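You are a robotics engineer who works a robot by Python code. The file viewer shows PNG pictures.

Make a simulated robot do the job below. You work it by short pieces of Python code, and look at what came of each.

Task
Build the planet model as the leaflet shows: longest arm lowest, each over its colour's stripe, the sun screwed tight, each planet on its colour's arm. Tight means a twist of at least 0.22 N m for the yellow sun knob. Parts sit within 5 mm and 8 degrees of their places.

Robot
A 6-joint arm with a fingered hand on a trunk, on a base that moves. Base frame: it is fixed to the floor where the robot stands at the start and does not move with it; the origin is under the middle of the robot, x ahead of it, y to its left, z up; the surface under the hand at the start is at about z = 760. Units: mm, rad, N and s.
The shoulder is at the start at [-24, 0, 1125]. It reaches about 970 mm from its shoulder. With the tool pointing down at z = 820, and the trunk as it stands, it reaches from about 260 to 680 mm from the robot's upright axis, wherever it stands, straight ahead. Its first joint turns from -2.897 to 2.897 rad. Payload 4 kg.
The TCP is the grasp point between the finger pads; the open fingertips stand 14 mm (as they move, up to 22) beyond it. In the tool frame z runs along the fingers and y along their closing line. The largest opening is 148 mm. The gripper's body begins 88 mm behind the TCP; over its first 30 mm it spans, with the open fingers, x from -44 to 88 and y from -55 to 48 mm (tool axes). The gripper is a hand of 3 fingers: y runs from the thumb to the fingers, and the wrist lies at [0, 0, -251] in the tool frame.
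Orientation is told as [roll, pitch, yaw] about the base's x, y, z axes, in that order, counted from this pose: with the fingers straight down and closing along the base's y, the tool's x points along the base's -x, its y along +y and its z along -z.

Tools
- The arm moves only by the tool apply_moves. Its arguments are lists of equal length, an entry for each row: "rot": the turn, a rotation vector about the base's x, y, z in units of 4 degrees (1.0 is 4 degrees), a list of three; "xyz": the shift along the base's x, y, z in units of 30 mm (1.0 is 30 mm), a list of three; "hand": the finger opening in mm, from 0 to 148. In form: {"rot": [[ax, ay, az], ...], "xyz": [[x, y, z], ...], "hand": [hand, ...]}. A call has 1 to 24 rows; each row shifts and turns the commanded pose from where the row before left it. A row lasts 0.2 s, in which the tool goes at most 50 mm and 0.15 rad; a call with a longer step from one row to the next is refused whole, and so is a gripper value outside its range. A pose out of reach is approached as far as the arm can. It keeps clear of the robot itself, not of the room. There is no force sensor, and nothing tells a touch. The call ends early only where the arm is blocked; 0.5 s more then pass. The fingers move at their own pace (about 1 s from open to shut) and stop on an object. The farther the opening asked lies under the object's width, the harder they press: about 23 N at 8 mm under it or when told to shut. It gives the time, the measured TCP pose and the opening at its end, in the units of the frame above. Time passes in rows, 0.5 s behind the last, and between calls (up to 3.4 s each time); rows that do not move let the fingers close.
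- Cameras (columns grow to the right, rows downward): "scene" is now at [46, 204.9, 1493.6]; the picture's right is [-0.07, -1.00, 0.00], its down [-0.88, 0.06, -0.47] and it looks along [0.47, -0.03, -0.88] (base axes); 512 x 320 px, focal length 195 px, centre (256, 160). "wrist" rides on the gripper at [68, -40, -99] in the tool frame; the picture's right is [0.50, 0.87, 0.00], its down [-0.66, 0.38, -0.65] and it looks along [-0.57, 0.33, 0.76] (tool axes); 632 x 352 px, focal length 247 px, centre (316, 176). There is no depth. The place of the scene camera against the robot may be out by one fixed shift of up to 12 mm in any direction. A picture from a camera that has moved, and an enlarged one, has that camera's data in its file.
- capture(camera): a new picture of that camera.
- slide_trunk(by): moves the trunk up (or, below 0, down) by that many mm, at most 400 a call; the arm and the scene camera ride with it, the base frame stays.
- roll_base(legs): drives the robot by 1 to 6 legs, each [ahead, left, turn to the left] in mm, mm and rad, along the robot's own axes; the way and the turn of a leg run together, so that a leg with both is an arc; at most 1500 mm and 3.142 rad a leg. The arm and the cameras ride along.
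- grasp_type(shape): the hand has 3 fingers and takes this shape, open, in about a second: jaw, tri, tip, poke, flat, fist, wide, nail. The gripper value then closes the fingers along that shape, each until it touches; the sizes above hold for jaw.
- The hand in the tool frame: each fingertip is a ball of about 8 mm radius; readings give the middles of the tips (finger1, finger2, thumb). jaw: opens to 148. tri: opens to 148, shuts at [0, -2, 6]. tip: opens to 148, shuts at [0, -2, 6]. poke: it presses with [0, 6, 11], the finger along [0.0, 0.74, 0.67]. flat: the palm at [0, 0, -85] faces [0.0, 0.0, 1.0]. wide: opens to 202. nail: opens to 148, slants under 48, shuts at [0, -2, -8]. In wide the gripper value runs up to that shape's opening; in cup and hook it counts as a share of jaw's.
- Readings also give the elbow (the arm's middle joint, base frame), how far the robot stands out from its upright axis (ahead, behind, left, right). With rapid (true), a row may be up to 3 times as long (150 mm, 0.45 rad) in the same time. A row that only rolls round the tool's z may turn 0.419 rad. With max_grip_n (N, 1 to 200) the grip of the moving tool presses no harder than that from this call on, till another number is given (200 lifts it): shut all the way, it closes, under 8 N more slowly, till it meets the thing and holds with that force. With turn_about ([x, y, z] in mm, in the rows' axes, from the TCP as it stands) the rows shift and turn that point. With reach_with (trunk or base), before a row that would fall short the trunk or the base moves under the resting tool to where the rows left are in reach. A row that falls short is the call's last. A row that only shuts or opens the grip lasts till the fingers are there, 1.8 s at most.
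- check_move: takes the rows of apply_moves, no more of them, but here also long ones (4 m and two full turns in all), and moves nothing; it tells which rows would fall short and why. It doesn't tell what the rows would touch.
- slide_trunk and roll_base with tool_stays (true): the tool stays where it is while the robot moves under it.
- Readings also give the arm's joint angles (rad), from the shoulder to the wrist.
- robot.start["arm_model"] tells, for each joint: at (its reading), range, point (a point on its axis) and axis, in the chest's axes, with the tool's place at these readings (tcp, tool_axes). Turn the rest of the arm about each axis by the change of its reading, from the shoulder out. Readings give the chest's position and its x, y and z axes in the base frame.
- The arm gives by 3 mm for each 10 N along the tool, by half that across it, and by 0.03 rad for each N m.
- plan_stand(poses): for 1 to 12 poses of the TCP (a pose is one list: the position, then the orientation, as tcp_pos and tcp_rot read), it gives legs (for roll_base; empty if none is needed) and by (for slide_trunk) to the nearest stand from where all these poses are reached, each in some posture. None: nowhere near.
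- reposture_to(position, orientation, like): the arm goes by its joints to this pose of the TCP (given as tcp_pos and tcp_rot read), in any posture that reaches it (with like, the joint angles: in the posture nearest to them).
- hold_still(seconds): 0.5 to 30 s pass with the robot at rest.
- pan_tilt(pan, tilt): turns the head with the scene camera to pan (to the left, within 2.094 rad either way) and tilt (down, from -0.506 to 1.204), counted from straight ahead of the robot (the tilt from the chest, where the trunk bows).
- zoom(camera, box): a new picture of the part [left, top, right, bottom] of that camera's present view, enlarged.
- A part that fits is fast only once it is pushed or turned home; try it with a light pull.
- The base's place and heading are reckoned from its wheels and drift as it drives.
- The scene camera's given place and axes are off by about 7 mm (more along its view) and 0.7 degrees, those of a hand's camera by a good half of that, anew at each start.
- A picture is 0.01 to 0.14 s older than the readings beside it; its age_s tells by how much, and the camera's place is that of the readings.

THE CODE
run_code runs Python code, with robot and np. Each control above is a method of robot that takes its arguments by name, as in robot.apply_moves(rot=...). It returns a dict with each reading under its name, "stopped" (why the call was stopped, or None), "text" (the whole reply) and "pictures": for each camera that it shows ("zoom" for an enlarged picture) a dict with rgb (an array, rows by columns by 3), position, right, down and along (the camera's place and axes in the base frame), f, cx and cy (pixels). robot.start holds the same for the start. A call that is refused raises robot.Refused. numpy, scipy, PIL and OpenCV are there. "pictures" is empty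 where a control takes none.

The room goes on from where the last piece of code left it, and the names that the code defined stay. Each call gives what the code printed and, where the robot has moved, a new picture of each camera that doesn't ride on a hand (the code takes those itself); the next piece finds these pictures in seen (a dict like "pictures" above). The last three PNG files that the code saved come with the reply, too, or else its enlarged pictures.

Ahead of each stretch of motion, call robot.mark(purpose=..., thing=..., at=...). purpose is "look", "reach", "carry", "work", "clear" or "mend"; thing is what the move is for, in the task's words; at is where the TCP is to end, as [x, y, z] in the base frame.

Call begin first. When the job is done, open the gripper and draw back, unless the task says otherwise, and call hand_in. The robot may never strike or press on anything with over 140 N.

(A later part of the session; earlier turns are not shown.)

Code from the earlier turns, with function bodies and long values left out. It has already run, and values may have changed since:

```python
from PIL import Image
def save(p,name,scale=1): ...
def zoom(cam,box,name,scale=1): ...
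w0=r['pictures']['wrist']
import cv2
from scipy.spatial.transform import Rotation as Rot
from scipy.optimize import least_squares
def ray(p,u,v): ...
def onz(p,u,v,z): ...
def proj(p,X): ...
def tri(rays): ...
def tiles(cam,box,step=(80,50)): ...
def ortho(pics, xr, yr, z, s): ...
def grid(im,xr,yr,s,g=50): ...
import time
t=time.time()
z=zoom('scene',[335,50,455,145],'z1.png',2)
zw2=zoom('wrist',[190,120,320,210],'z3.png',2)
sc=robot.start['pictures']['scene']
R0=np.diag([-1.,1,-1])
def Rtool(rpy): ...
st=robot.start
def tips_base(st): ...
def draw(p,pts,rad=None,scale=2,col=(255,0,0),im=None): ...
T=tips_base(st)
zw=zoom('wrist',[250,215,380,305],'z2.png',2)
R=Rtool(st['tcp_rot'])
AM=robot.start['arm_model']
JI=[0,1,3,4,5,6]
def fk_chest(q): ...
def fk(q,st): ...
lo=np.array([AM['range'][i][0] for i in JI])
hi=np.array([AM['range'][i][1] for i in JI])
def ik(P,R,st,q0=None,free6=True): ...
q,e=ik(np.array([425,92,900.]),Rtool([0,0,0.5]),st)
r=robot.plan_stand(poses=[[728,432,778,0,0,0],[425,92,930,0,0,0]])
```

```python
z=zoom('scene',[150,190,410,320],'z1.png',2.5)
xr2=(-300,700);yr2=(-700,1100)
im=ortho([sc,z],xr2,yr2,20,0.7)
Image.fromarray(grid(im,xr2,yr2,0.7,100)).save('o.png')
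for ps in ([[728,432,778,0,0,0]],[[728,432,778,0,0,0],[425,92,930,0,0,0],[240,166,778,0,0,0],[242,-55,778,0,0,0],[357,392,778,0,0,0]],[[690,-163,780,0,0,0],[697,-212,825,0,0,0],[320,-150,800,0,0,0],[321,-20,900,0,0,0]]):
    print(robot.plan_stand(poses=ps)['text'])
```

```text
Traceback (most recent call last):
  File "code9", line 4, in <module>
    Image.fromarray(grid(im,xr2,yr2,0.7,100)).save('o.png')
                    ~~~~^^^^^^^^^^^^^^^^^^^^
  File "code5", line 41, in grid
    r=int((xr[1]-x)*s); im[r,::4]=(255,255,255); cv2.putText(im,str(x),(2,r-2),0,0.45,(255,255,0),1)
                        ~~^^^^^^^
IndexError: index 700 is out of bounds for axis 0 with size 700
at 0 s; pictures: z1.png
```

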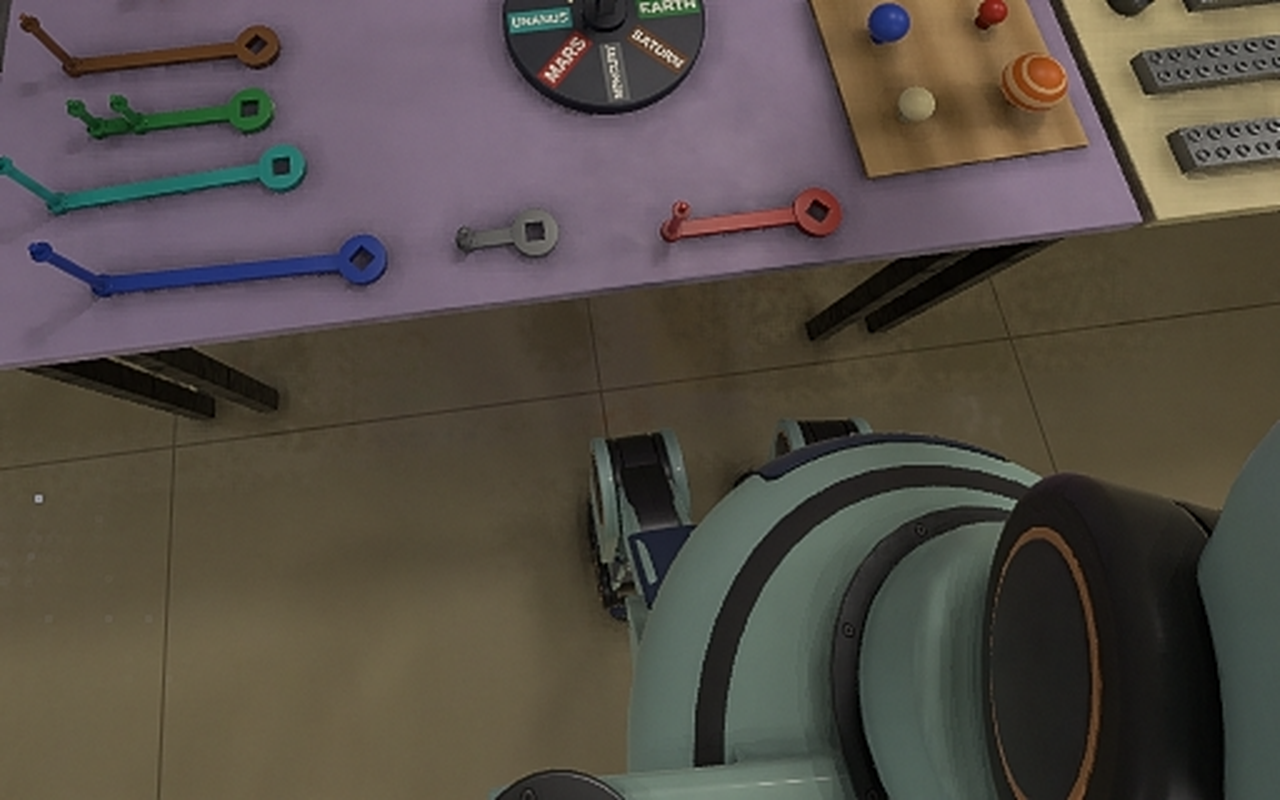

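```python
def grid(im,xr,yr,s,g=50):
    im=im.copy()
    for x in range(int(np.ceil(xr[0]/g))*g,int(xr[1]),g):
        r=min(int((xr[1]-x)*s),im.shape[0]-1); im[r,::4]=(255,255,255); cv2.putText(im,str(x),(2,r-2),0,0.45,(255,255,0),1)
    for y in range(int(np.ceil(yr[0]/g))*g,int(yr[1]),g):
        c=min(int((yr[1]-y)*s),im.shape[1]-1); im[::4,c]=(255,255,255); cv2.putText(im,str(y),(c+2,12),0,0.45,(255,255,0),1)
    return im
for zz in (700,800,900): print(zz,onz(z,880/2.5,433/2.5,zz),onz(z,630/2.5,720/2.5,zz))
for zz in (300,400,500): print('knee',zz,onz(z,635/2.5,433/2.5,zz))
for uv in [(210,415),(275,408),(812,335),(872,330)]: print('leg',onz(z,uv[0]/2.5,uv[1]/2.5,0))
for ps in ([[728,432,778,0,0,0]],[[728,432,778,0,0,0],[425,92,930,0,0,0],[240,166,778,0,0,0],[242,-55,778,0,0,0],[357,392,778,0,0,0]],[[690,-163,780,0,0,0],[697,-212,825,0,0,0],[320,-150,800,0,0,0],[321,-20,900,0,0,0]]):
    print(robot.plan_stand(poses=ps)['text'])
```

```text
700 [ 88.3  -70.96 700.  ] [-74.9  140.26 700.  ]
800 [ 82.97 -36.2  800.  ] [-59.66 148.4  800.  ]
900 [ 77.64  -1.44 900.  ] [-44.43 156.55 900.  ]
knee 300 [128.95  69.41 300.  ]
knee 400 [122.    80.76 400.  ]
knee 500 [115.05  92.11 500.  ]
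leg [215.78 643.86   0.  ]
leg [218.75 550.82   0.  ]
leg [ 265.39 -245.7     0.  ]
leg [ 266.3  -337.01    0.  ]
legs: [[150.0, 225.0, 0.0]]
by: -200.0
legs: None
by: None
legs: [[150.0, 75.0, 0.0]]
by: -200.0
at 0 s; pictures: scene
```

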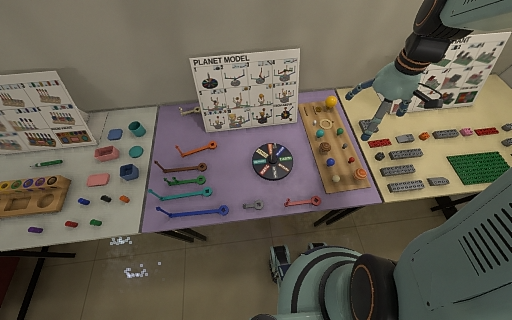

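```python
import pickle
class G: pass
g=G(); g.P=np.array(st['tcp_pos'],float); g.R=Rtool([0,0,0]); g.yaw=0.; g.hand=148.; g.st=st; g.log=[]
def Ryaw(d): return Rtool([0,0,np.radians(d)])
def show(r):
    print('t',r['time'],'tcp',r['tcp_pos'],r['tcp_rot'],'err',np.array(r['tcp_pos'])-g.P,'w',r['grip_width'],'stop',r['stopped'])
    print('   tips',r['fingertips'],'q',r['joint angles'],'chest',r['chest position'],'xy',r['robot x, y, heading'])
def send(Ps,Rs,hands,**kw):
    P=g.P;R=g.R;xyz=[];rot=[]
    for p,r in zip(Ps,Rs):
        xyz.append([float(v) for v in (np.array(p)-P)/30]); rot.append([float(v) for v in Rot.from_matrix(r@R.T).as_rotvec()/np.radians(4)]); P=np.array(p,float);R=r
    hands=[float(h) for h in hands]
    for i in range(0,len(xyz),24):
        res=robot.apply_moves(rot=rot[i:i+24],xyz=xyz[i:i+24],hand=hands[i:i+24],**kw)
        k=min(i+24,len(xyz))-1
        g.P=np.array(Ps[k],float);g.R=Rs[k];g.hand=hands[k];g.st=res;g.log.append((g.P.copy(),g.R.copy(),{a:b for a,b in res.items() if a!='pictures'}))
        if res['stopped']: print('STOPPED',res['text']); break
    show(res); return res
def plan(wps,v=45,w=8.2,blend=25,acc=3,nmin=2):
    # wps: list of [x,y,z,yaw_deg,hand]; corners are rounded, speed eased in and out
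    W=np.array([[*g.P,g.yaw,g.hand]]+[list(a) for a in wps],float)
    d=[max(np.linalg.norm(b[:3]-a[:3]),abs(b[3]-a[3])*v/w,1e-3) for a,b in zip(W[:-1],W[1:])]
    pts=[W[0]]
    for i in range(1,len(W)-1):
        a=W[i]+(W[i-1]-W[i])*min(0.5,blend/d[i-1]); b=W[i]+(W[i+1]-W[i])*min(0.5,blend/d[i])
        for t in np.linspace(0,1,12): pts.append((1-t)**2*a+2*t*(1-t)*W[i]+t*t*b)
    pts.append(W[-1]); pts=np.array(pts)
    ds=np.maximum(np.maximum(np.linalg.norm(np.diff(pts[:,:3],axis=0),axis=1),np.abs(np.diff(pts[:,3]))*v/w),1e-6)
    s=np.r_[0,np.cumsum(ds)]
    n=nmin
    while True:
        k=np.arange(n); prof=np.minimum(1,np.minimum(k+1,n-k)/acc)
        if prof.sum()*v>=s[-1]: break
        n+=1
    u=np.cumsum(prof)/prof.sum()*s[-1]
    return np.stack([np.interp(u,s,pts[:,j]) for j in range(5)],1)
def go(wps,v=45,w=8.2,blend=25,acc=3,nmin=2,hold=0,**kw):
    T=plan(wps,v,w,blend,acc,nmin)
    if hold: T=np.vstack([T]+[T[-1:]]*hold)
    r=send(T[:,:3],[Ryaw(a) for a in T[:,3]],T[:,4],**kw); g.yaw=T[-1,3]; return r
VW={}
def shoot(name,n=3):
    p=robot.capture(camera='wrist')['pictures']['wrist']
    ts=[]
    if n:
        bw,bh=632/n,352/n
        for j in range(n):
            for i in range(n):
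                ts.append(robot.zoom(camera='wrist',box=[int(i*bw),int(j*bh),min(632,int(np.ceil((i+1)*bw))+1),min(352,int(np.ceil((j+1)*bh))+1)])['pictures']['zoom'])
    VW[name]=dict(full=p,tiles=ts,st={a:b for a,b in g.st.items() if a!='pictures'},P=g.P.copy(),R=g.R.copy(),z={})
    return p
def mosaic(name,n=3):
    V=VW[name];p=V['full'];H,W=352*n,632*n
    out=cv2.resize(np.array(p['rgb']).astype(np.uint8),(W,H),interpolation=cv2.INTER_CUBIC)
    u,v=np.meshgrid((np.arange(W)+.5)/n,(np.arange(H)+.5)/n)
    for t in V['tiles']:
        k=t['f']/p['f']; uu=((u-p['cx'])*k+t['cx']-.5).astype(np.float32); vv=((v-p['cy'])*k+t['cy']-.5).astype(np.float32)
        m=(uu>=0)&(uu<=631)&(vv>=0)&(vv<=351)
        out[m]=cv2.remap(np.array(t['rgb']).astype(np.uint8),uu,vv,cv2.INTER_CUBIC)[m]
    q=dict(p);q.update(rgb=out,f=p['f']*n,cx=p['cx']*n,cy=p['cy']*n); V['mos']=q
    return q
shoot('v0'); mosaic('v0')
robot.mark(purpose='reach',thing='blue arm',at=[230,300,782])
r=go([[345,25,1000,0,115]])
shoot('v1'); save(mosaic('v1'),'w.png')
for k in ('v0','v1'):
    V=VW[k];R=Rtool(V['st']['tcp_rot']);p=V['full']
    print(R.T@(p['position']-V['st']['tcp_pos']),V['R'].T@(p['position']-V['P']),np.round(p['along'],4).tolist(),np.round(p['right'],4).tolist())
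```

```text
t 1.7 tcp [345.0, 26.0, 1000.7] [-0.002, -0.001, -0.001] err [0.  1.  0.7] w 116.0 stop None
   tips [[54.2, 31.4, 6.6], [-53.6, 31.3, 7.1], [0.5, -63.9, 7.0]] q [-0.075, 0.068, 0.0, 2.217, -0.017, 0.724, -1.484] chest [-54.8, -1.4, 1129.7] xy [-0.6, 4.3, 0.002]
[ 68.96 -40.17 -99.67] [ 69.1 -40.1 -99.6] [0.5664, 0.3261, -0.7568] [-0.4986, 0.8668, 0.0004]
[ 69.56 -41.17 -98.69] [ 69.7 -39.9 -99.4] [0.5672, 0.3269, -0.7559] [-0.5006, 0.8657, -0.0012]
at 2 s; pictures: scene, w.png
```

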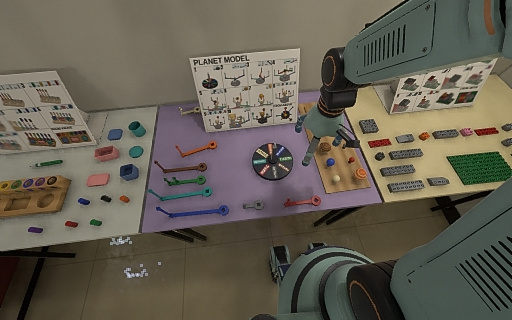

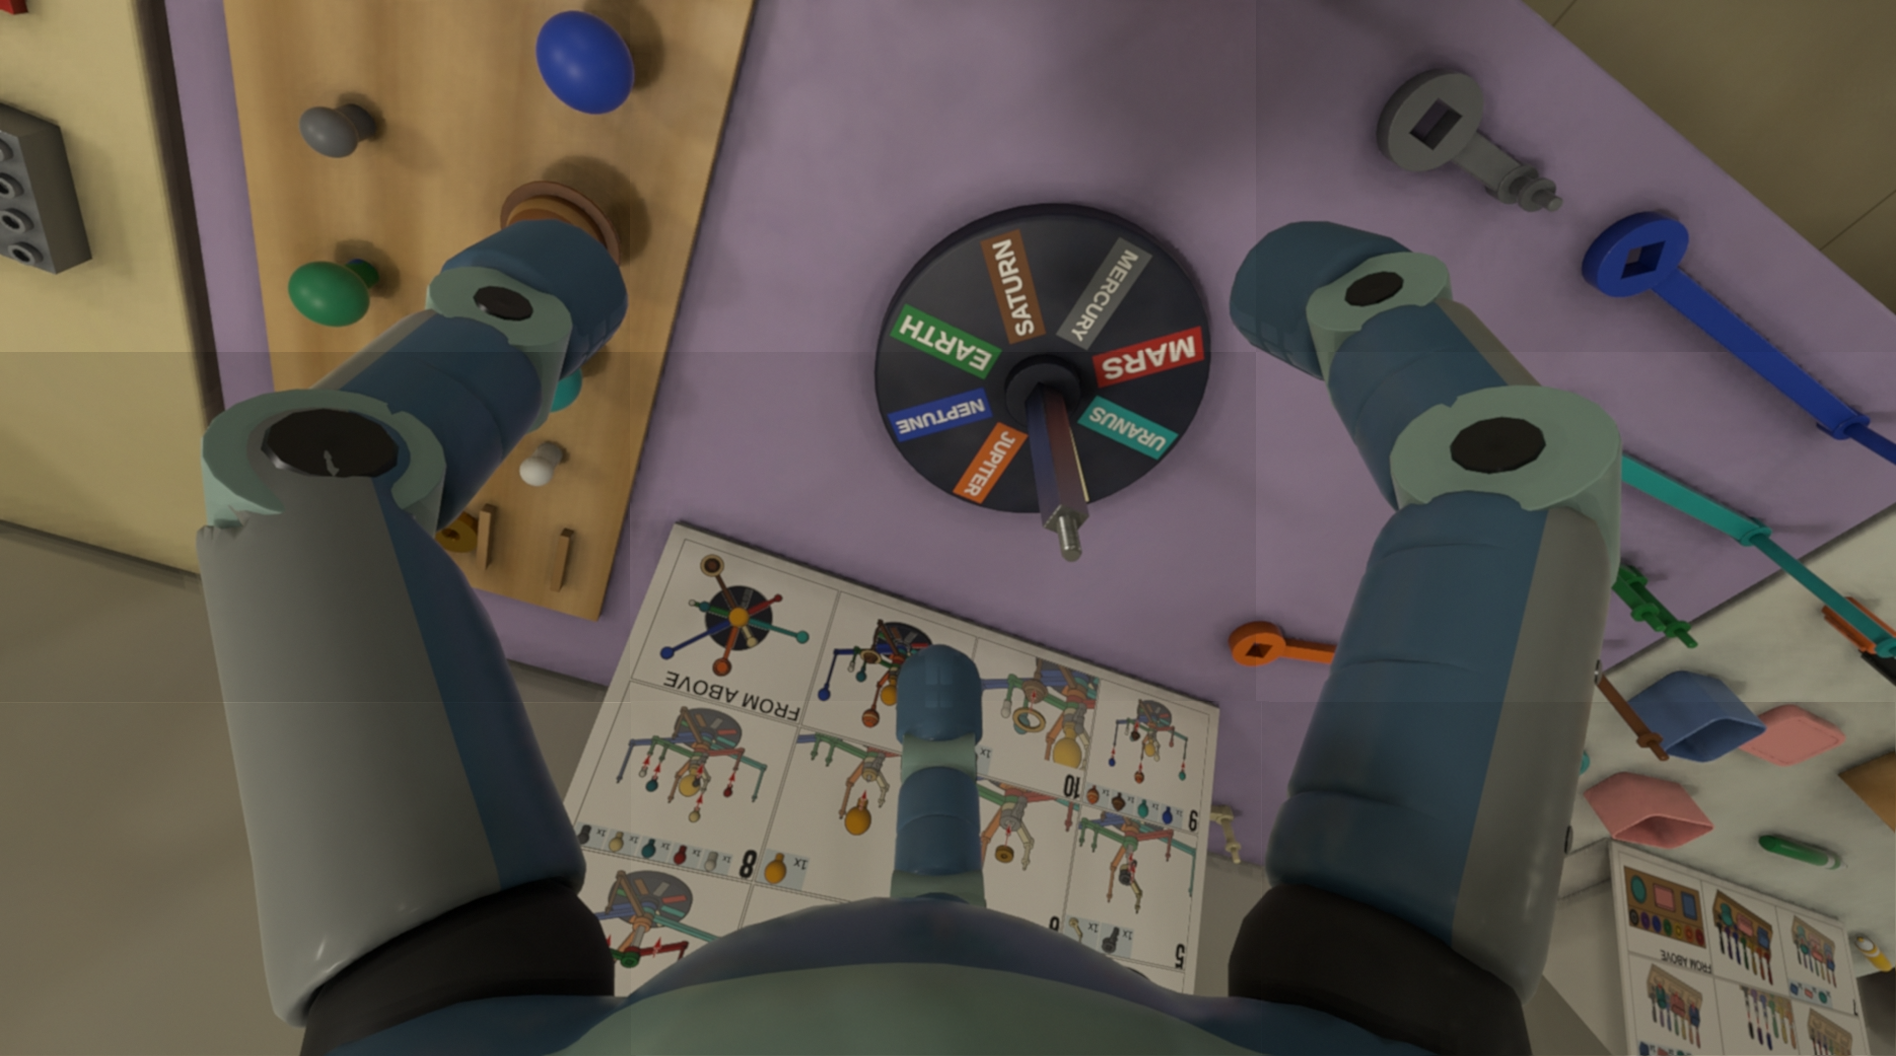

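```python
def zat(name,key,X,w=105,cam='wrist'):
    V=VW[name];p=V['full'];H,W=p['rgb'].shape[:2];h=w*H/W
    u,v=proj(p,X)
    l=int(np.clip(round(u-w/2),0,W-w));t=int(np.clip(round(v-h/2),0,H-np.ceil(h)))
    z=robot.zoom(camera=cam,box=[l,t,l+int(w),t+int(h)])['pictures']['zoom'];V['z'][key]=z
    return z
def zpx(name,key,u,v,w=105,cam='wrist'):
    o,d=ray(VW[name]['full'],u,v); return zat(name,key,o+100*d,w,cam)
a=zpx('v1','posttop',355,172,70); save(a,'z1.png',2)
b=zpx('v1','grey',488,48,105); save(b,'z2.png',2)
c=zpx('v1','disc',348,122,210); save(c,'z3.png',2)
print(a['f'],b['f'],c['f'])
```

```text
2229.1 1486.1 743.0
at 2 s; pictures: z1.png, z2.png, z3.png
```

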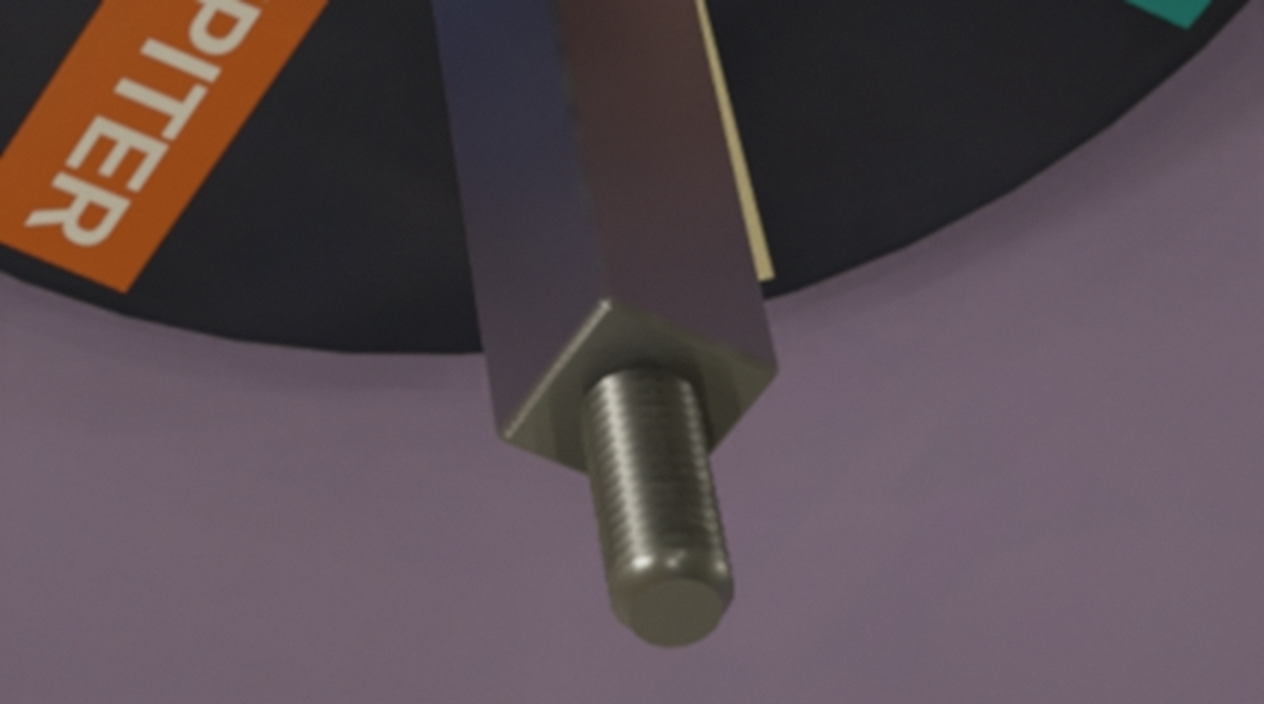

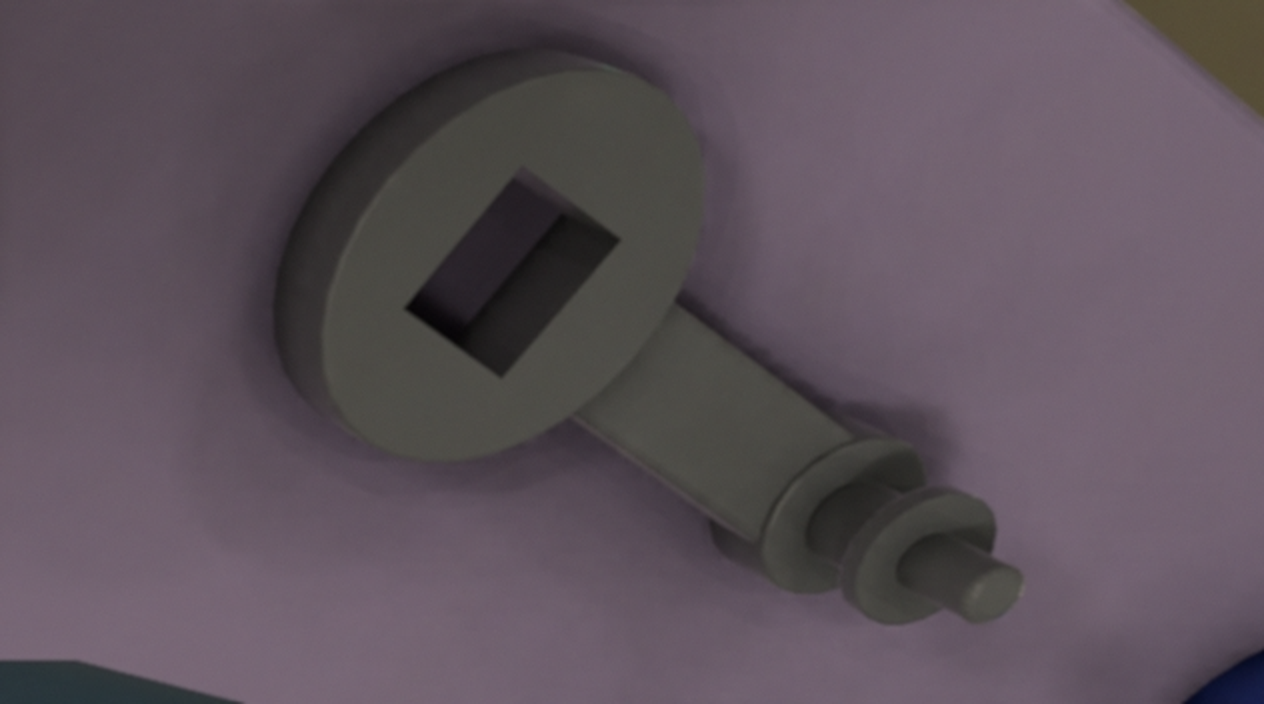

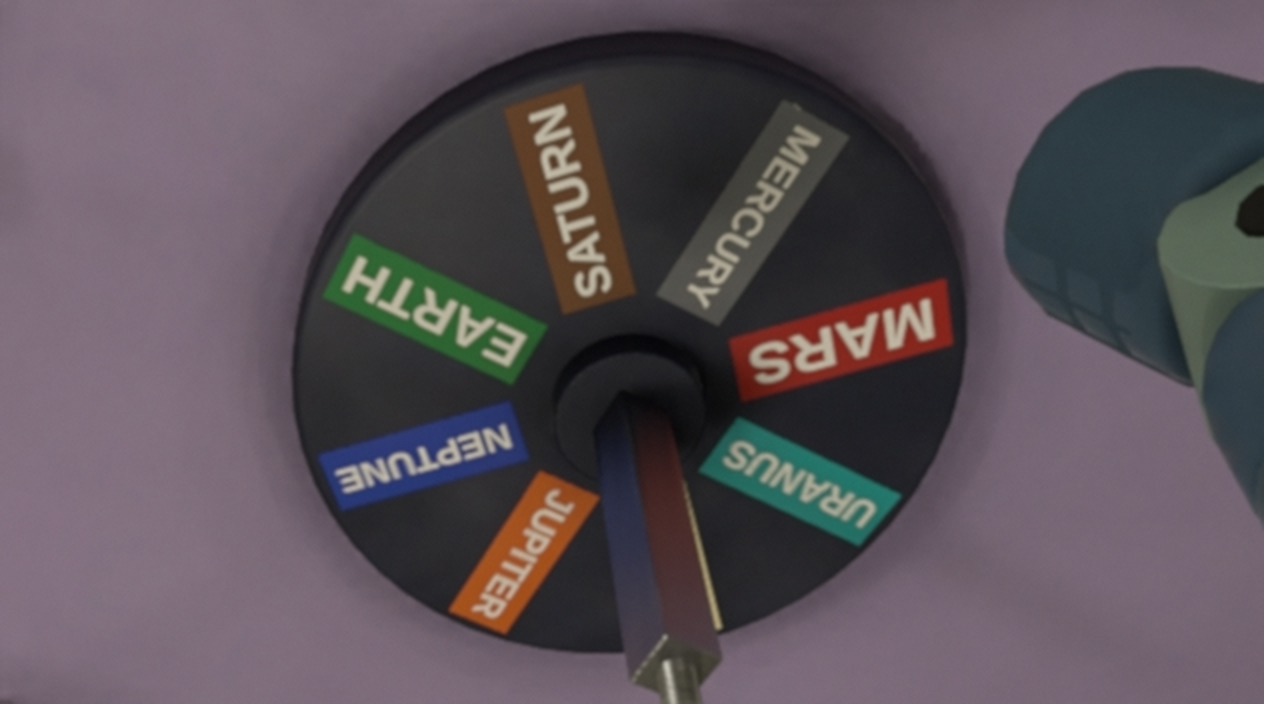

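```python
src=r'''
from scipy.ndimage import map_coordinates, gaussian_filter1d
def camR(p):
    M=np.array([p['right'],p['down'],p['along']],float).T
    U,_,Vt=np.linalg.svd(M); return U@Vt
# camera pose of a view from the parameter dict: given pose * hand-eye correction * own noise
def campose(vn,Q):
    V=VW[vn];R=V.setdefault('Rc',camR(V['full']));t=np.array(V['full']['position'],float)
    for key in ((V.get('cam','he')),'n_'+vn):
        if key in Q:
            c=Q[key]; t=t+R@c[:3]; R=R@Rot.from_rotvec(c[3:]/1000).as_matrix()
    return t,R
def fixpic(vn,p,Q):
    t,R=campose(vn,Q);q=dict(p);q.update(position=t,right=R[:,0],down=R[:,1],along=R[:,2]);return q
def pj(p,t,R,X):
    Y=(X-t)@R; return np.stack([p['cx']+p['f']*Y[...,0]/Y[...,2],p['cy']+p['f']*Y[...,1]/Y[...,2]],-1)
def Rz(d): 
    a=np.radians(d);return np.array([[np.cos(a),-np.sin(a),0],[np.sin(a),np.cos(a),0],[0,0,1]])
def seg(a,b,n,m=0.08):
    a=np.array(a,float);b=np.array(b,float);s=np.linspace(m,1-m,n)[:,None]
    return a+(b-a)*s,np.tile((b-a)/np.linalg.norm(b-a),(n,1))
def circ(c,r,n,a0=0,a1=360):
    th=np.radians(a0+(np.arange(n)+.5)/n*(a1-a0))
    return np.array(c,float)+r*np.stack([np.cos(th),np.sin(th),0*th],1),np.stack([-np.sin(th),np.cos(th),0*th],1)
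def cat(L): return np.vstack([a for a,b in L]),np.vstack([b for a,b in L])
def xf(XT,R,t): return XT[0]@R.T+t,XT[1]@R.T
def cylsil(c,r,z0,z1,cam,n):
    d=np.array(cam[:2])-np.array(c[:2]);D=np.linalg.norm(d);a=np.arctan2(d[1],d[0]);b=np.arccos(min(1,r/D));L=[]
    for s in (1,-1):
        x,y=c[0]+r*np.cos(a+s*b),c[1]+r*np.sin(a+s*b);L.append(seg([x,y,z0],[x,y,z1],n))
    return cat(L)
def sphsil(c,r,cam,n=60):
    c=np.array(c,float);d=c-cam;D=np.linalg.norm(d);d/=D;a=np.cross(d,[0.31,0.52,0.1]);a/=np.linalg.norm(a);b=np.cross(d,a)
    th=np.arange(n)/n*2*np.pi;rr=r*np.sqrt(1-r*r/D/D)
    return c-d*r*r/D+rr*(np.outer(np.cos(th),a)+np.outer(np.sin(th),b)),np.outer(-np.sin(th),a)+np.outer(np.cos(th),b)
def m_stripes(Q,cam,ks=range(8),key='disc'):
    x,y,z,yaw=Q[key];r0,r1,h=Q['stripe'];L=[]
    for k in ks:
        S=cat([seg([r0,h,0],[r1,h,0],10),seg([r0,-h,0],[r1,-h,0],10),seg([r0,-h,0],[r0,h,0],5,.15),seg([r1,-h,0],[r1,h,0],5,.15)])
        L.append(xf(S,Rz(yaw+45*k),np.array([x,y,z])))
    return cat(L)
def measure(p,t,R,X,T,rng,thr=4,sig=1.0):
    img=p.get('flt')
    if img is None: img=p['flt']=np.array(p['rgb']).astype(np.float32)
    uv=pj(p,t,R,X);tt=pj(p,t,R,X+0.05*T)-uv;tt/=np.linalg.norm(tt,axis=1,keepdims=True)+1e-12
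    n=np.stack([-tt[:,1],tt[:,0]],1);dep=((X-t)@R)[:,2]
    k=float(np.median(p['f']/np.abs(dep)))*rng; k=max(k,2.0)
    s=np.arange(-np.ceil(k)-5,np.ceil(k)+5.01,0.5);prof=0
    for o in (-2,-1,0,1,2):
        pts=uv[:,None,:]+n[:,None,:]*s[None,:,None]+tt[:,None,:]*o
        prof=prof+np.stack([map_coordinates(img[...,c],[pts[...,1]-.5,pts[...,0]-.5],order=1,mode='nearest') for c in range(3)],-1)/5
    gr=np.linalg.norm(gaussian_filter1d(prof,sig*2,axis=1,order=1,mode='nearest'),axis=-1)*2
    w=(np.abs(s)<=k)*np.exp(-0.5*(s/k)**2)
    pk=np.zeros_like(gr,bool);pk[:,1:-1]=(gr[:,1:-1]>=gr[:,2:])&(gr[:,1:-1]>gr[:,:-2])
    i=np.clip(np.argmax(gr*w*pk,1),1,len(s)-2);j=np.arange(len(i))
    a,b,c=gr[j,i-1],gr[j,i],gr[j,i+1];off=s[i]+0.5*np.clip(0.5*(a-c)/(a-2*b+c-1e-9),-1,1)
    H,W=img.shape[:2]
    ok=(b>thr)&pk[j,i]&(np.abs(s[i])<=k)&(uv[:,0]>3)&(uv[:,0]<W-3)&(uv[:,1]>3)&(uv[:,1]<H-3)&(dep>0)
    return uv+n*off[:,None],n,ok
def fit(Q,obs,free,rngs=(2,1,0.6),pts=(),thr=3,spx=0.6,verbose=True,prior=None):
    # obs: (view,picture,model fn); free: {key: sigma list (0 = fixed)}; priors sit at `prior` (default: zero for cameras, start value else)
    Q={k:np.array(v,float) for k,v in Q.items()}
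    for k in free:
        if k not in Q: Q[k]=np.zeros(6)
    idx=[(k,i,s) for k,S in free.items() for i,s in enumerate(S) if s>0]
    x0=np.array([0 if (k.startswith('n_') or k in('he','sc')) else Q[k][i] for k,i,s in idx]);sg=np.array([s for k,i,s in idx])
    def setq(x):
        for (k,i,s),v in zip(idx,x): Q[k][i]=v
    for rng in rngs:
        Ms=[]
        for vn,p,fn in obs:
            t,R=campose(vn,Q);X,T=fn(Q,t);Ms.append(measure(p,t,R,X,T,rng,thr))
        def raw(x):
            setq(x);C={}
            out=[]
            for (vn,p,fn),(m,n,ok) in zip(obs,Ms):
                if vn not in C:C[vn]=campose(vn,Q)
                t,R=C[vn];X,T=fn(Q,t);out.append(((pj(p,t,R,X[ok])-m[ok])*n[ok]).sum(1))
            for vn,p,fn,uv in pts:
                if vn not in C:C[vn]=campose(vn,Q)
                t,R=C[vn];out.append((pj(p,t,R,np.array(fn(Q),float))-np.array(uv)).ravel())
            return out
        def f(x):
            o=raw(x);e=np.concatenate(o[:len(obs)]+[np.zeros(0)])/spx;c=max(1.5,2.5*rng)
            e=np.sign(e)*c*np.sqrt(np.log1p((e/c)**2))
            return np.concatenate([e*0.5]+o[len(obs):]+[(x-x0)/sg])
        s=least_squares(f,np.array([Q[k][i] for k,i,_ in idx]),max_nfev=25,x_scale=1.0);setq(s.x)
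    cov=np.linalg.inv(s.jac.T@s.jac);sd=np.sqrt(np.diag(cov))
    if verbose:
        o=raw(s.x);print('fit:',[(len(e),round(float(np.median(np.abs(e))),2) if len(e) else None) for e in o])
        for k in free: print('  ',k,Q[k],'+-',np.array([sd[j] for j,a in enumerate(idx) if a[0]==k]))
    return Q
def overlay(Q,obs,scale=2):
    p=obs[0][1];im=cv2.resize(np.array(p['rgb']).astype(np.uint8),None,fx=scale,fy=scale,interpolation=cv2.INTER_CUBIC)
    for vn,p,fn in obs:
        t,R=campose(vn,Q);X,T=fn(Q,t)
        for u,v in pj(p,t,R,X)*scale-.5:
            if abs(u)<1e4 and abs(v)<1e4: cv2.circle(im,(int(u*8),int(v*8)),10,(255,255,0),-1,cv2.LINE_AA,3)
    return im
def sv(im,name): Image.fromarray(im).save(name)
'''
exec(src); open('lib1.py','w').write(src)
VW['s0']=dict(full=robot.start['pictures']['scene'],cam='sc',z={})
sd=robot.zoom(camera='scene',box=[238,134,310,184])['pictures']['zoom'];VW['s0']['z']['disc']=sd
print(sd['position'],VW['s0']['full']['position'],sd['along'],VW['s0']['full']['along'])
Q=dict(disc=[425,92,772,2.5],stripe=[30,82,10],he=np.zeros(6),sc=np.zeros(6))
def cor(k):
    return lambda Q: (np.array([[Q['stripe'][1],-Q['stripe'][2],0],[Q['stripe'][1],Q['stripe'][2],0],[Q['stripe'][0],Q['stripe'][2],0],[Q['stripe'][0],-Q['stripe'][2],0]])@Rz(Q['disc'][3]+45*k).T+Q['disc'][:3])
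z0=dict(VW['v0']['full']);z0.update(f=724.2,cx=-18.4,cy=310.9)
A=np.array
pts=[('v1',c,cor(5),A([(583,85),(506,108),(564,314),(635,293)])/2),('v1',c,cor(6),A([(355,235),(324,297),(514,384),(547,325)])/2),('v1',c,cor(2),A([(861,546),(902,495),(738,417),(699,471)])/2),
('v0',z0,cor(5),A([(658,101),(590,118),(597,281),(660,266)])/2),('v0',z0,cor(6),A([(446,219),(406,267),(543,339),(581,293)])/2),
('s0',sd,cor(5),A([(858,616),(897,569),(731,455),(692,501)])/2.5),('s0',sd,cor(6),A([(932,415),(920,355),(722,377),(732,437)])/2.5),('s0',sd,cor(2),A([(306,422),(314,484),(517,460),(507,401)])/2.5)]
NS=[.5,.5,.5,1,1,1]
Q=fit(Q,[],dict(disc=[50]*4,stripe=[20]*3,he=[4]*3+[7]*3,sc=[12]*6,n_v0=NS,n_v1=NS),rngs=(1,),pts=pts)
sv(overlay(Q,[('v1',c,m_stripes)]),'z1.png');sv(overlay(Q,[('s0',sd,m_stripes)]),'z2.png')
```

```text
[  45.9  204.8 1493.6] [  46.   204.9 1493.6] [ 0.47 -0.03 -0.88] [ 0.47 -0.03 -0.88]
fit: [(8, 0.39), (8, 0.36), (8, 0.53), (8, 0.45), (8, 0.37), (8, 0.7), (8, 0.19), (8, 0.24)]
   disc [419.35 121.56 767.56   2.82] +- [4.65 4.26 5.02 0.29]
   stripe [28.23 80.46  8.85] +- [0.28 0.64 0.12]
   he [-0.61  0.5  -1.29  0.06 -2.23  1.21] +- [3.84 3.85 3.82 5.55 5.41 4.53]
   sc [-5.35  4.62 10.42 -3.51 -8.21  3.82] +- [7.41 7.47 5.6  8.71 8.57 5.27]
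   n_v0 [-0.04  0.07  0.03 -0.11 -0.09 -0.02] +- [0.49 0.47 0.49 0.95 0.98 0.98]
   n_v1 [ 0.03 -0.06 -0.05  0.11  0.05  0.04] +- [0.49 0.47 0.49 0.96 0.98 0.99]
at 2 s; pictures: z1.png, z2.png
```

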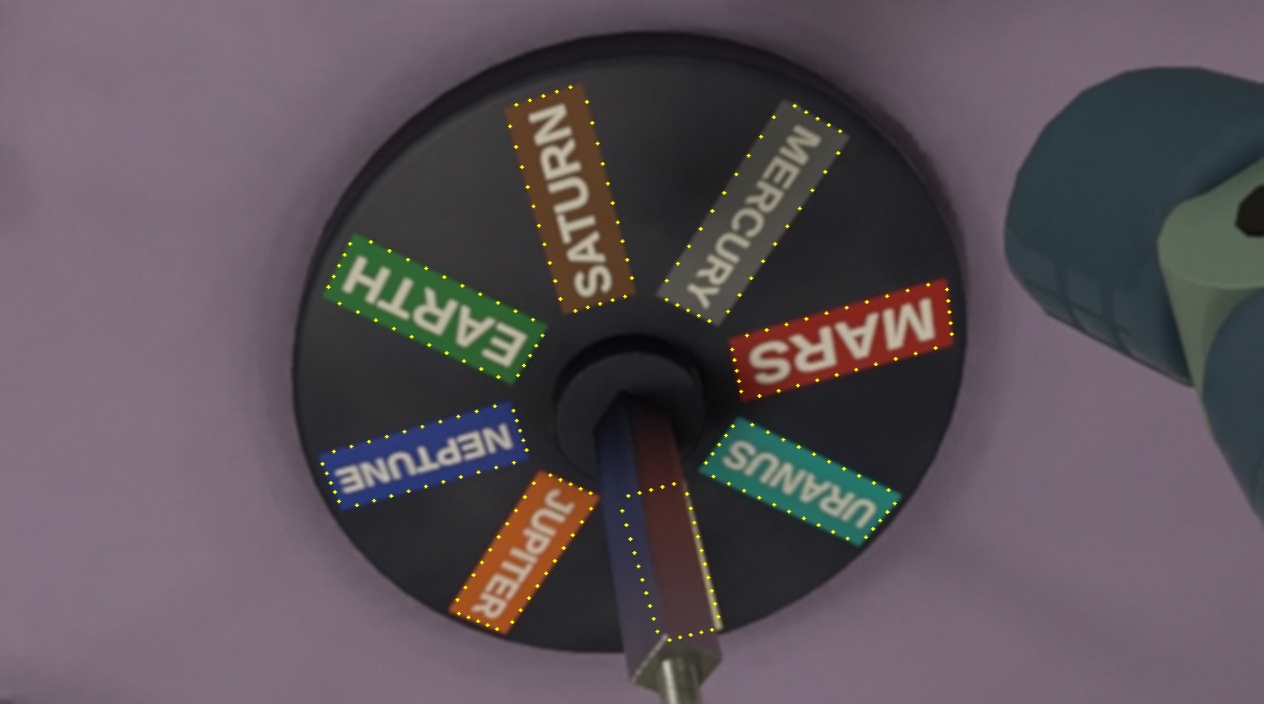

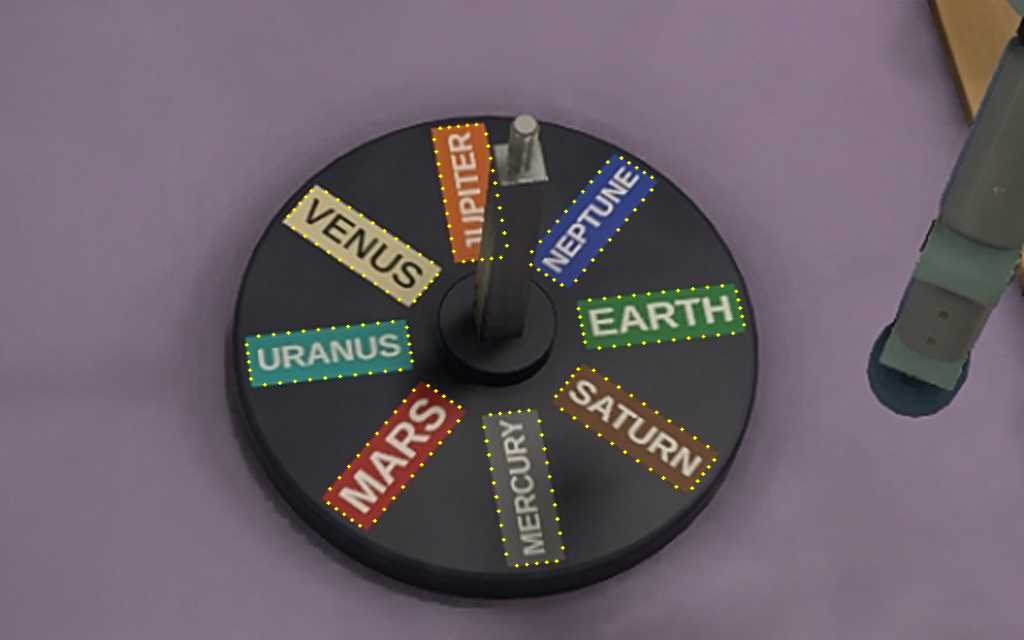

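```python
src2=r'''
def m_post(Q,cam,depth=40,stud=True):
    x,y,z,yaw=Q['disc'];a,h1,rs,h2,rt=Q['post'];R=Rz(yaw);c=np.array([x,y,z]);cl=R.T@(cam-c);L=[]
    C=[np.array([a*sx,a*sy,h1]) for sx,sy in ((1,1),(-1,1),(-1,-1),(1,-1))]
    for i in range(4):
        P,P2=C[i],C[(i+1)%4];X,T=seg(P,P2,10);L.append((X,T))
    an=[np.arctan2(np.cross(-cl[:2],P[:2]-cl[:2]),np.dot(-cl[:2],P[:2]-cl[:2])) for P in C]
    for i in (np.argmin(an),np.argmax(an)): L.append(seg(C[i]-[0,0,1],C[i]-[0,0,depth],16))
    if stud:
        L.append(cylsil([0,0],rs,h1+3,h2-3,cl,8));az=np.degrees(np.arctan2(cl[1],cl[0]));L.append(circ([0,0,h2],rt,14,az+110,az+250))
    return xf(cat(L),R,c)
HOLE=dict(blue=45,teal=0,brown=45,orange=0,red=45,green=0,cream=45,grey=0)
def armpose(Q,key):
    v=Q[key];R=Rz(v[3])
    if len(v)>4: R=R@Rot.from_rotvec(np.radians([v[4],v[5],0])).as_matrix()
    return R,np.array(v[:3])
def m_arm(name,key=None,bar=True,low=False,blen=None):
    key=key or name
    def fn(Q,cam):
        R,c=armpose(Q,key);rh,a,th=Q['hub'];bw,bd=Q['bar'];L=[circ([0,0,0],rh,60)];cl=R.T@(cam-c)
        H=Rz(HOLE[name]);C=[H@np.array([a*sx,a*sy,0]) for sx,sy in ((1,1),(-1,1),(-1,-1),(1,-1))]
        for i in range(4): L.append(seg(C[i],C[(i+1)%4],10,.12))
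        if low:
            az=np.degrees(np.arctan2(cl[1],cl[0]));L.append(circ([0,0,-th],rh,20,az-60,az+60))
        if bar:
            e=blen or LEN[name]-12
            for s in (1,-1): L.append(seg([rh+3,s*bw,-bd],[e,s*bw,-bd],24,0.02))
        return xf(cat(L),R,c)
    return fn
LEN=dict(blue=190,teal=170,brown=150,orange=128,red=112,green=88,cream=70,grey=52)
def m_ball(key): return lambda Q,cam: sphsil(Q[key][:3],Q[key][3],cam)
'''
exec(src2); open('lib2.py','w').write(src2)
s0f=fixpic('s0',VW['s0']['full'],Q)
old=robot.start['pictures']['scene']
def fromortho(x,y,z):
    u,v=proj(old,[x,y,760]); return onz(s0f,u,v,z)
H0=dict(blue=(233,314,92),teal=(311,379,95),brown=(421,405,93),orange=(528,366,108),red=(245,-40,93),green=(363,407,93),cream=(740,448,103),grey=(244,181,92))
for k,(x,y,a_) in H0.items():
    X=fromortho(x,y,768);Q[k]=np.r_[X,a_];print(k,Q[k])
Q['hub']=A([17.5,7,12]);Q['bar']=A([6,3.]);Q['post']=A([7,108,4,128,3])
p1=fixpic('v1',a,Q)
# rough post heights
for nm,uv1,uvs in (('stud',(675/2,612/2),(525/2,125/2)),('corner',(607/2,300/2),(548/2,179/2))):
    print(nm,tri([ray(p1,*uv1),ray(fixpic('s0',sd,Q),*uvs)]))
sg=robot.zoom(camera='scene',box=[205,185,285,235])['pictures']['zoom'];VW['s0']['z']['grey']=sg
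save(sg,'z1.png',2.5)
pb=fixpic('v1',b,Q)
print(tri([ray(pb,512/2,272/2),ray(s0f,*proj(old,[244,181,760]))]))
```

```text
blue [227.28 323.19 768.    92.  ]
teal [303.38 386.64 768.    95.  ]
brown [410.55 412.01 768.    93.  ]
orange [514.43 373.91 768.   108.  ]
red [238.28 -20.65 768.    93.  ]
green [354.1  413.99 768.    93.  ]
cream [720.97 453.9  768.   103.  ]
grey [237.74 193.64 768.    92.  ]
stud (array([419.47, 121.79, 893.19]), [np.float64(0.18417094325341601), np.float64(0.18417094325339026)])
corner (array([412.97, 114.42, 873.54]), [np.float64(0.06817070613878101), np.float64(0.06817070613891417)])
(array([239.43, 193.61, 762.3 ]), [np.float64(0.19447156940641247), np.float64(0.19447156940647775)])
at 2 s; pictures: z1.png
```

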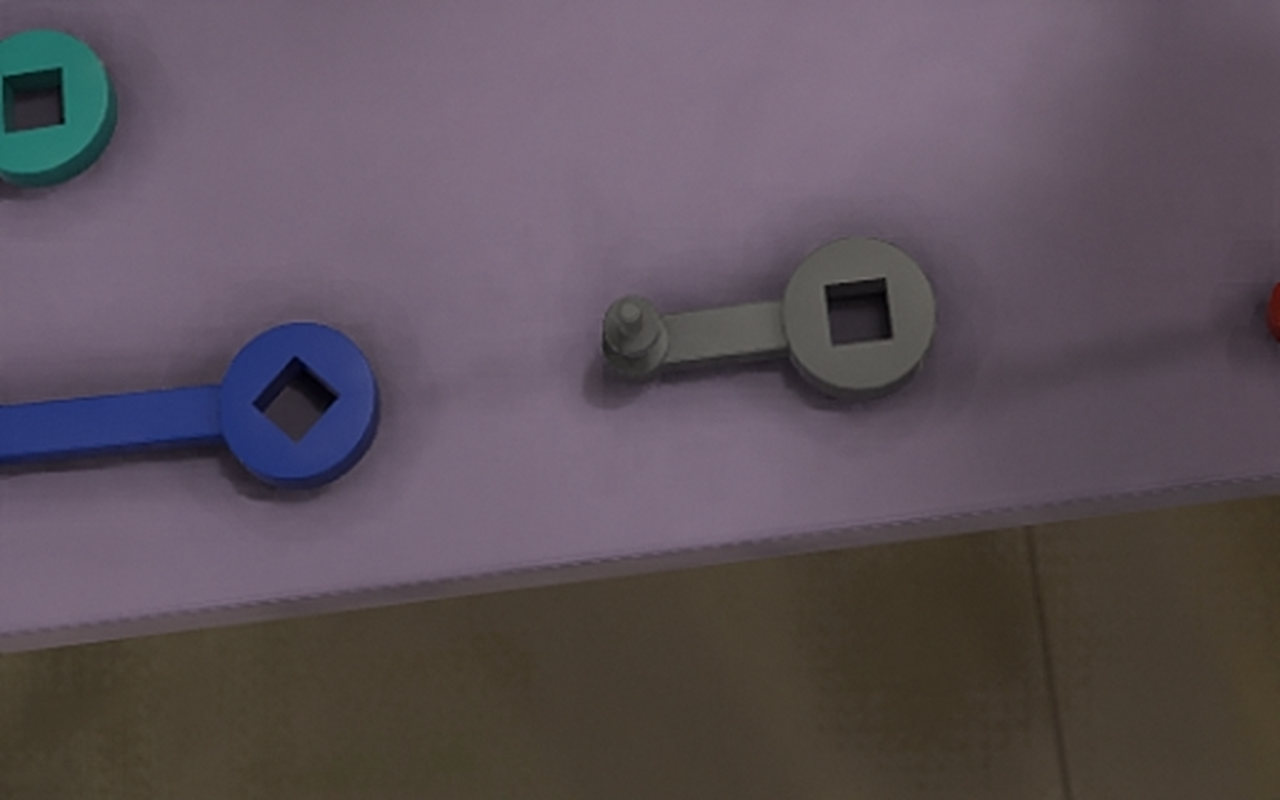

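```python
def zq(vn,key,X,w=None):
    # zoom on a base-frame point, using the calibrated camera
    V=VW[vn];cam='scene' if V.get('cam','he')!='he' else 'wrist'
    u,v=proj(fixpic(vn,V['full'],Q),X);return zpx(vn,key,u,v,w or (85 if cam=='scene' else 105),cam)
for k,(x,y,a_) in H0.items():
    Q[k]=np.r_[fromortho(x,y,762.5),a_]
    zq('s0',k,Q[k][:3]+Rz(a_)@[LEN[k]*0.45,0,10])
zq('v1','blue',Q['blue'][:3]+[0,25,0]);zq('v1','orange',Q['orange'][:3])
Q['post']=A([7,106,4,125.6,3])
Z=lambda v,k:VW[v]['z'][k]
ms=lambda ks:(lambda Q,cam:m_stripes(Q,cam,ks))
OBS=[('v1',c,ms([0,2,3,4,5,6,7])),('s0',sd,ms([1,2,3,4,5,6,7])),('v0',VW['v0']['mos'],ms([0,5,6,7])),('v1',a,m_post),('s0',sd,m_post),
('v1',b,m_arm('grey',low=True)),('s0',Z('s0','grey'),m_arm('grey',low=True)),('v1',Z('v1','blue'),m_arm('blue',low=True)),('s0',Z('s0','blue'),m_arm('blue',low=True)),('v1',Z('v1','orange'),m_arm('orange',low=True,blen=45)),('s0',Z('s0','orange'),m_arm('orange',low=True))]
FR=dict(disc=[50]*4,stripe=[20]*3,post=[5]*5,hub=[5]*3,bar=[3,3],grey=[20]*4,blue=[20]*4,orange=[20]*4,he=[4]*3+[7]*3,sc=[12]*6,n_v0=NS,n_v1=NS)
for k in ('grey','blue','orange'):
    o=[x for x in OBS if x[1] is Z('s0',k)]
    Q=fit(Q,o,{k:[10,10,0,10]},rngs=(4,2,1),verbose=False)
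t=time.time();Q=fit(Q,OBS,FR,rngs=(2,1.2,0.7,0.5));print(time.time()-t)
sv(overlay(Q,[OBS[3]]),'z1.png');sv(overlay(Q,[OBS[5]]),'z2.png');sv(overlay(Q,[OBS[7]]),'z3.png')
```

```text
fit: [(210, 0.18), (209, 0.19), (120, 0.16), (90, 0.27), (96, 0.16), (156, 0.26), (163, 0.41), (150, 0.33), (166, 0.12), (164, 0.31), (166, 0.12)]
   disc [419.12 121.88 767.62   2.81] +- [3.79 3.74 4.14 0.25]
   stripe [28.11 80.65  9.15] +- [0.18 0.48 0.07]
   post [  6.8  105.76   3.96 126.08   2.99] +- [0.05 0.68 0.05 0.83 0.19]
   hub [17.93  7.22 11.63] +- [0.11 0.05 0.11]
   bar [5.95 2.23] +- [0.04 0.17]
   grey [239.49 193.96 762.86  92.81] +- [3.73 3.8  4.15 0.26]
   blue [228.57 324.99 762.95  91.54] +- [3.88 4.11 4.16 0.25]
   orange [517.46 375.24 763.7  108.19] +- [4.28 4.36 4.22 0.31]
   he [-0.53  0.29 -1.1  -0.18 -1.06  1.7 ] +- [3.62 3.6  3.6  1.76 2.85 3.27]
   sc [-6.23  2.84  9.3  -5.88 -7.43  4.94] +- [4.04 3.86 4.55 1.98 2.34 3.79]
   n_v0 [-0.07  0.02  0.09 -0.11 -0.08 -0.21] +- [0.49 0.46 0.47 0.91 0.94 0.94]
   n_v1 [ 0.06 -0.02 -0.1   0.11  0.05  0.25] +- [0.48 0.45 0.47 0.91 0.94 0.94]
24.825620651245117
at 2 s; pictures: z1.png, z2.png, z3.png
```

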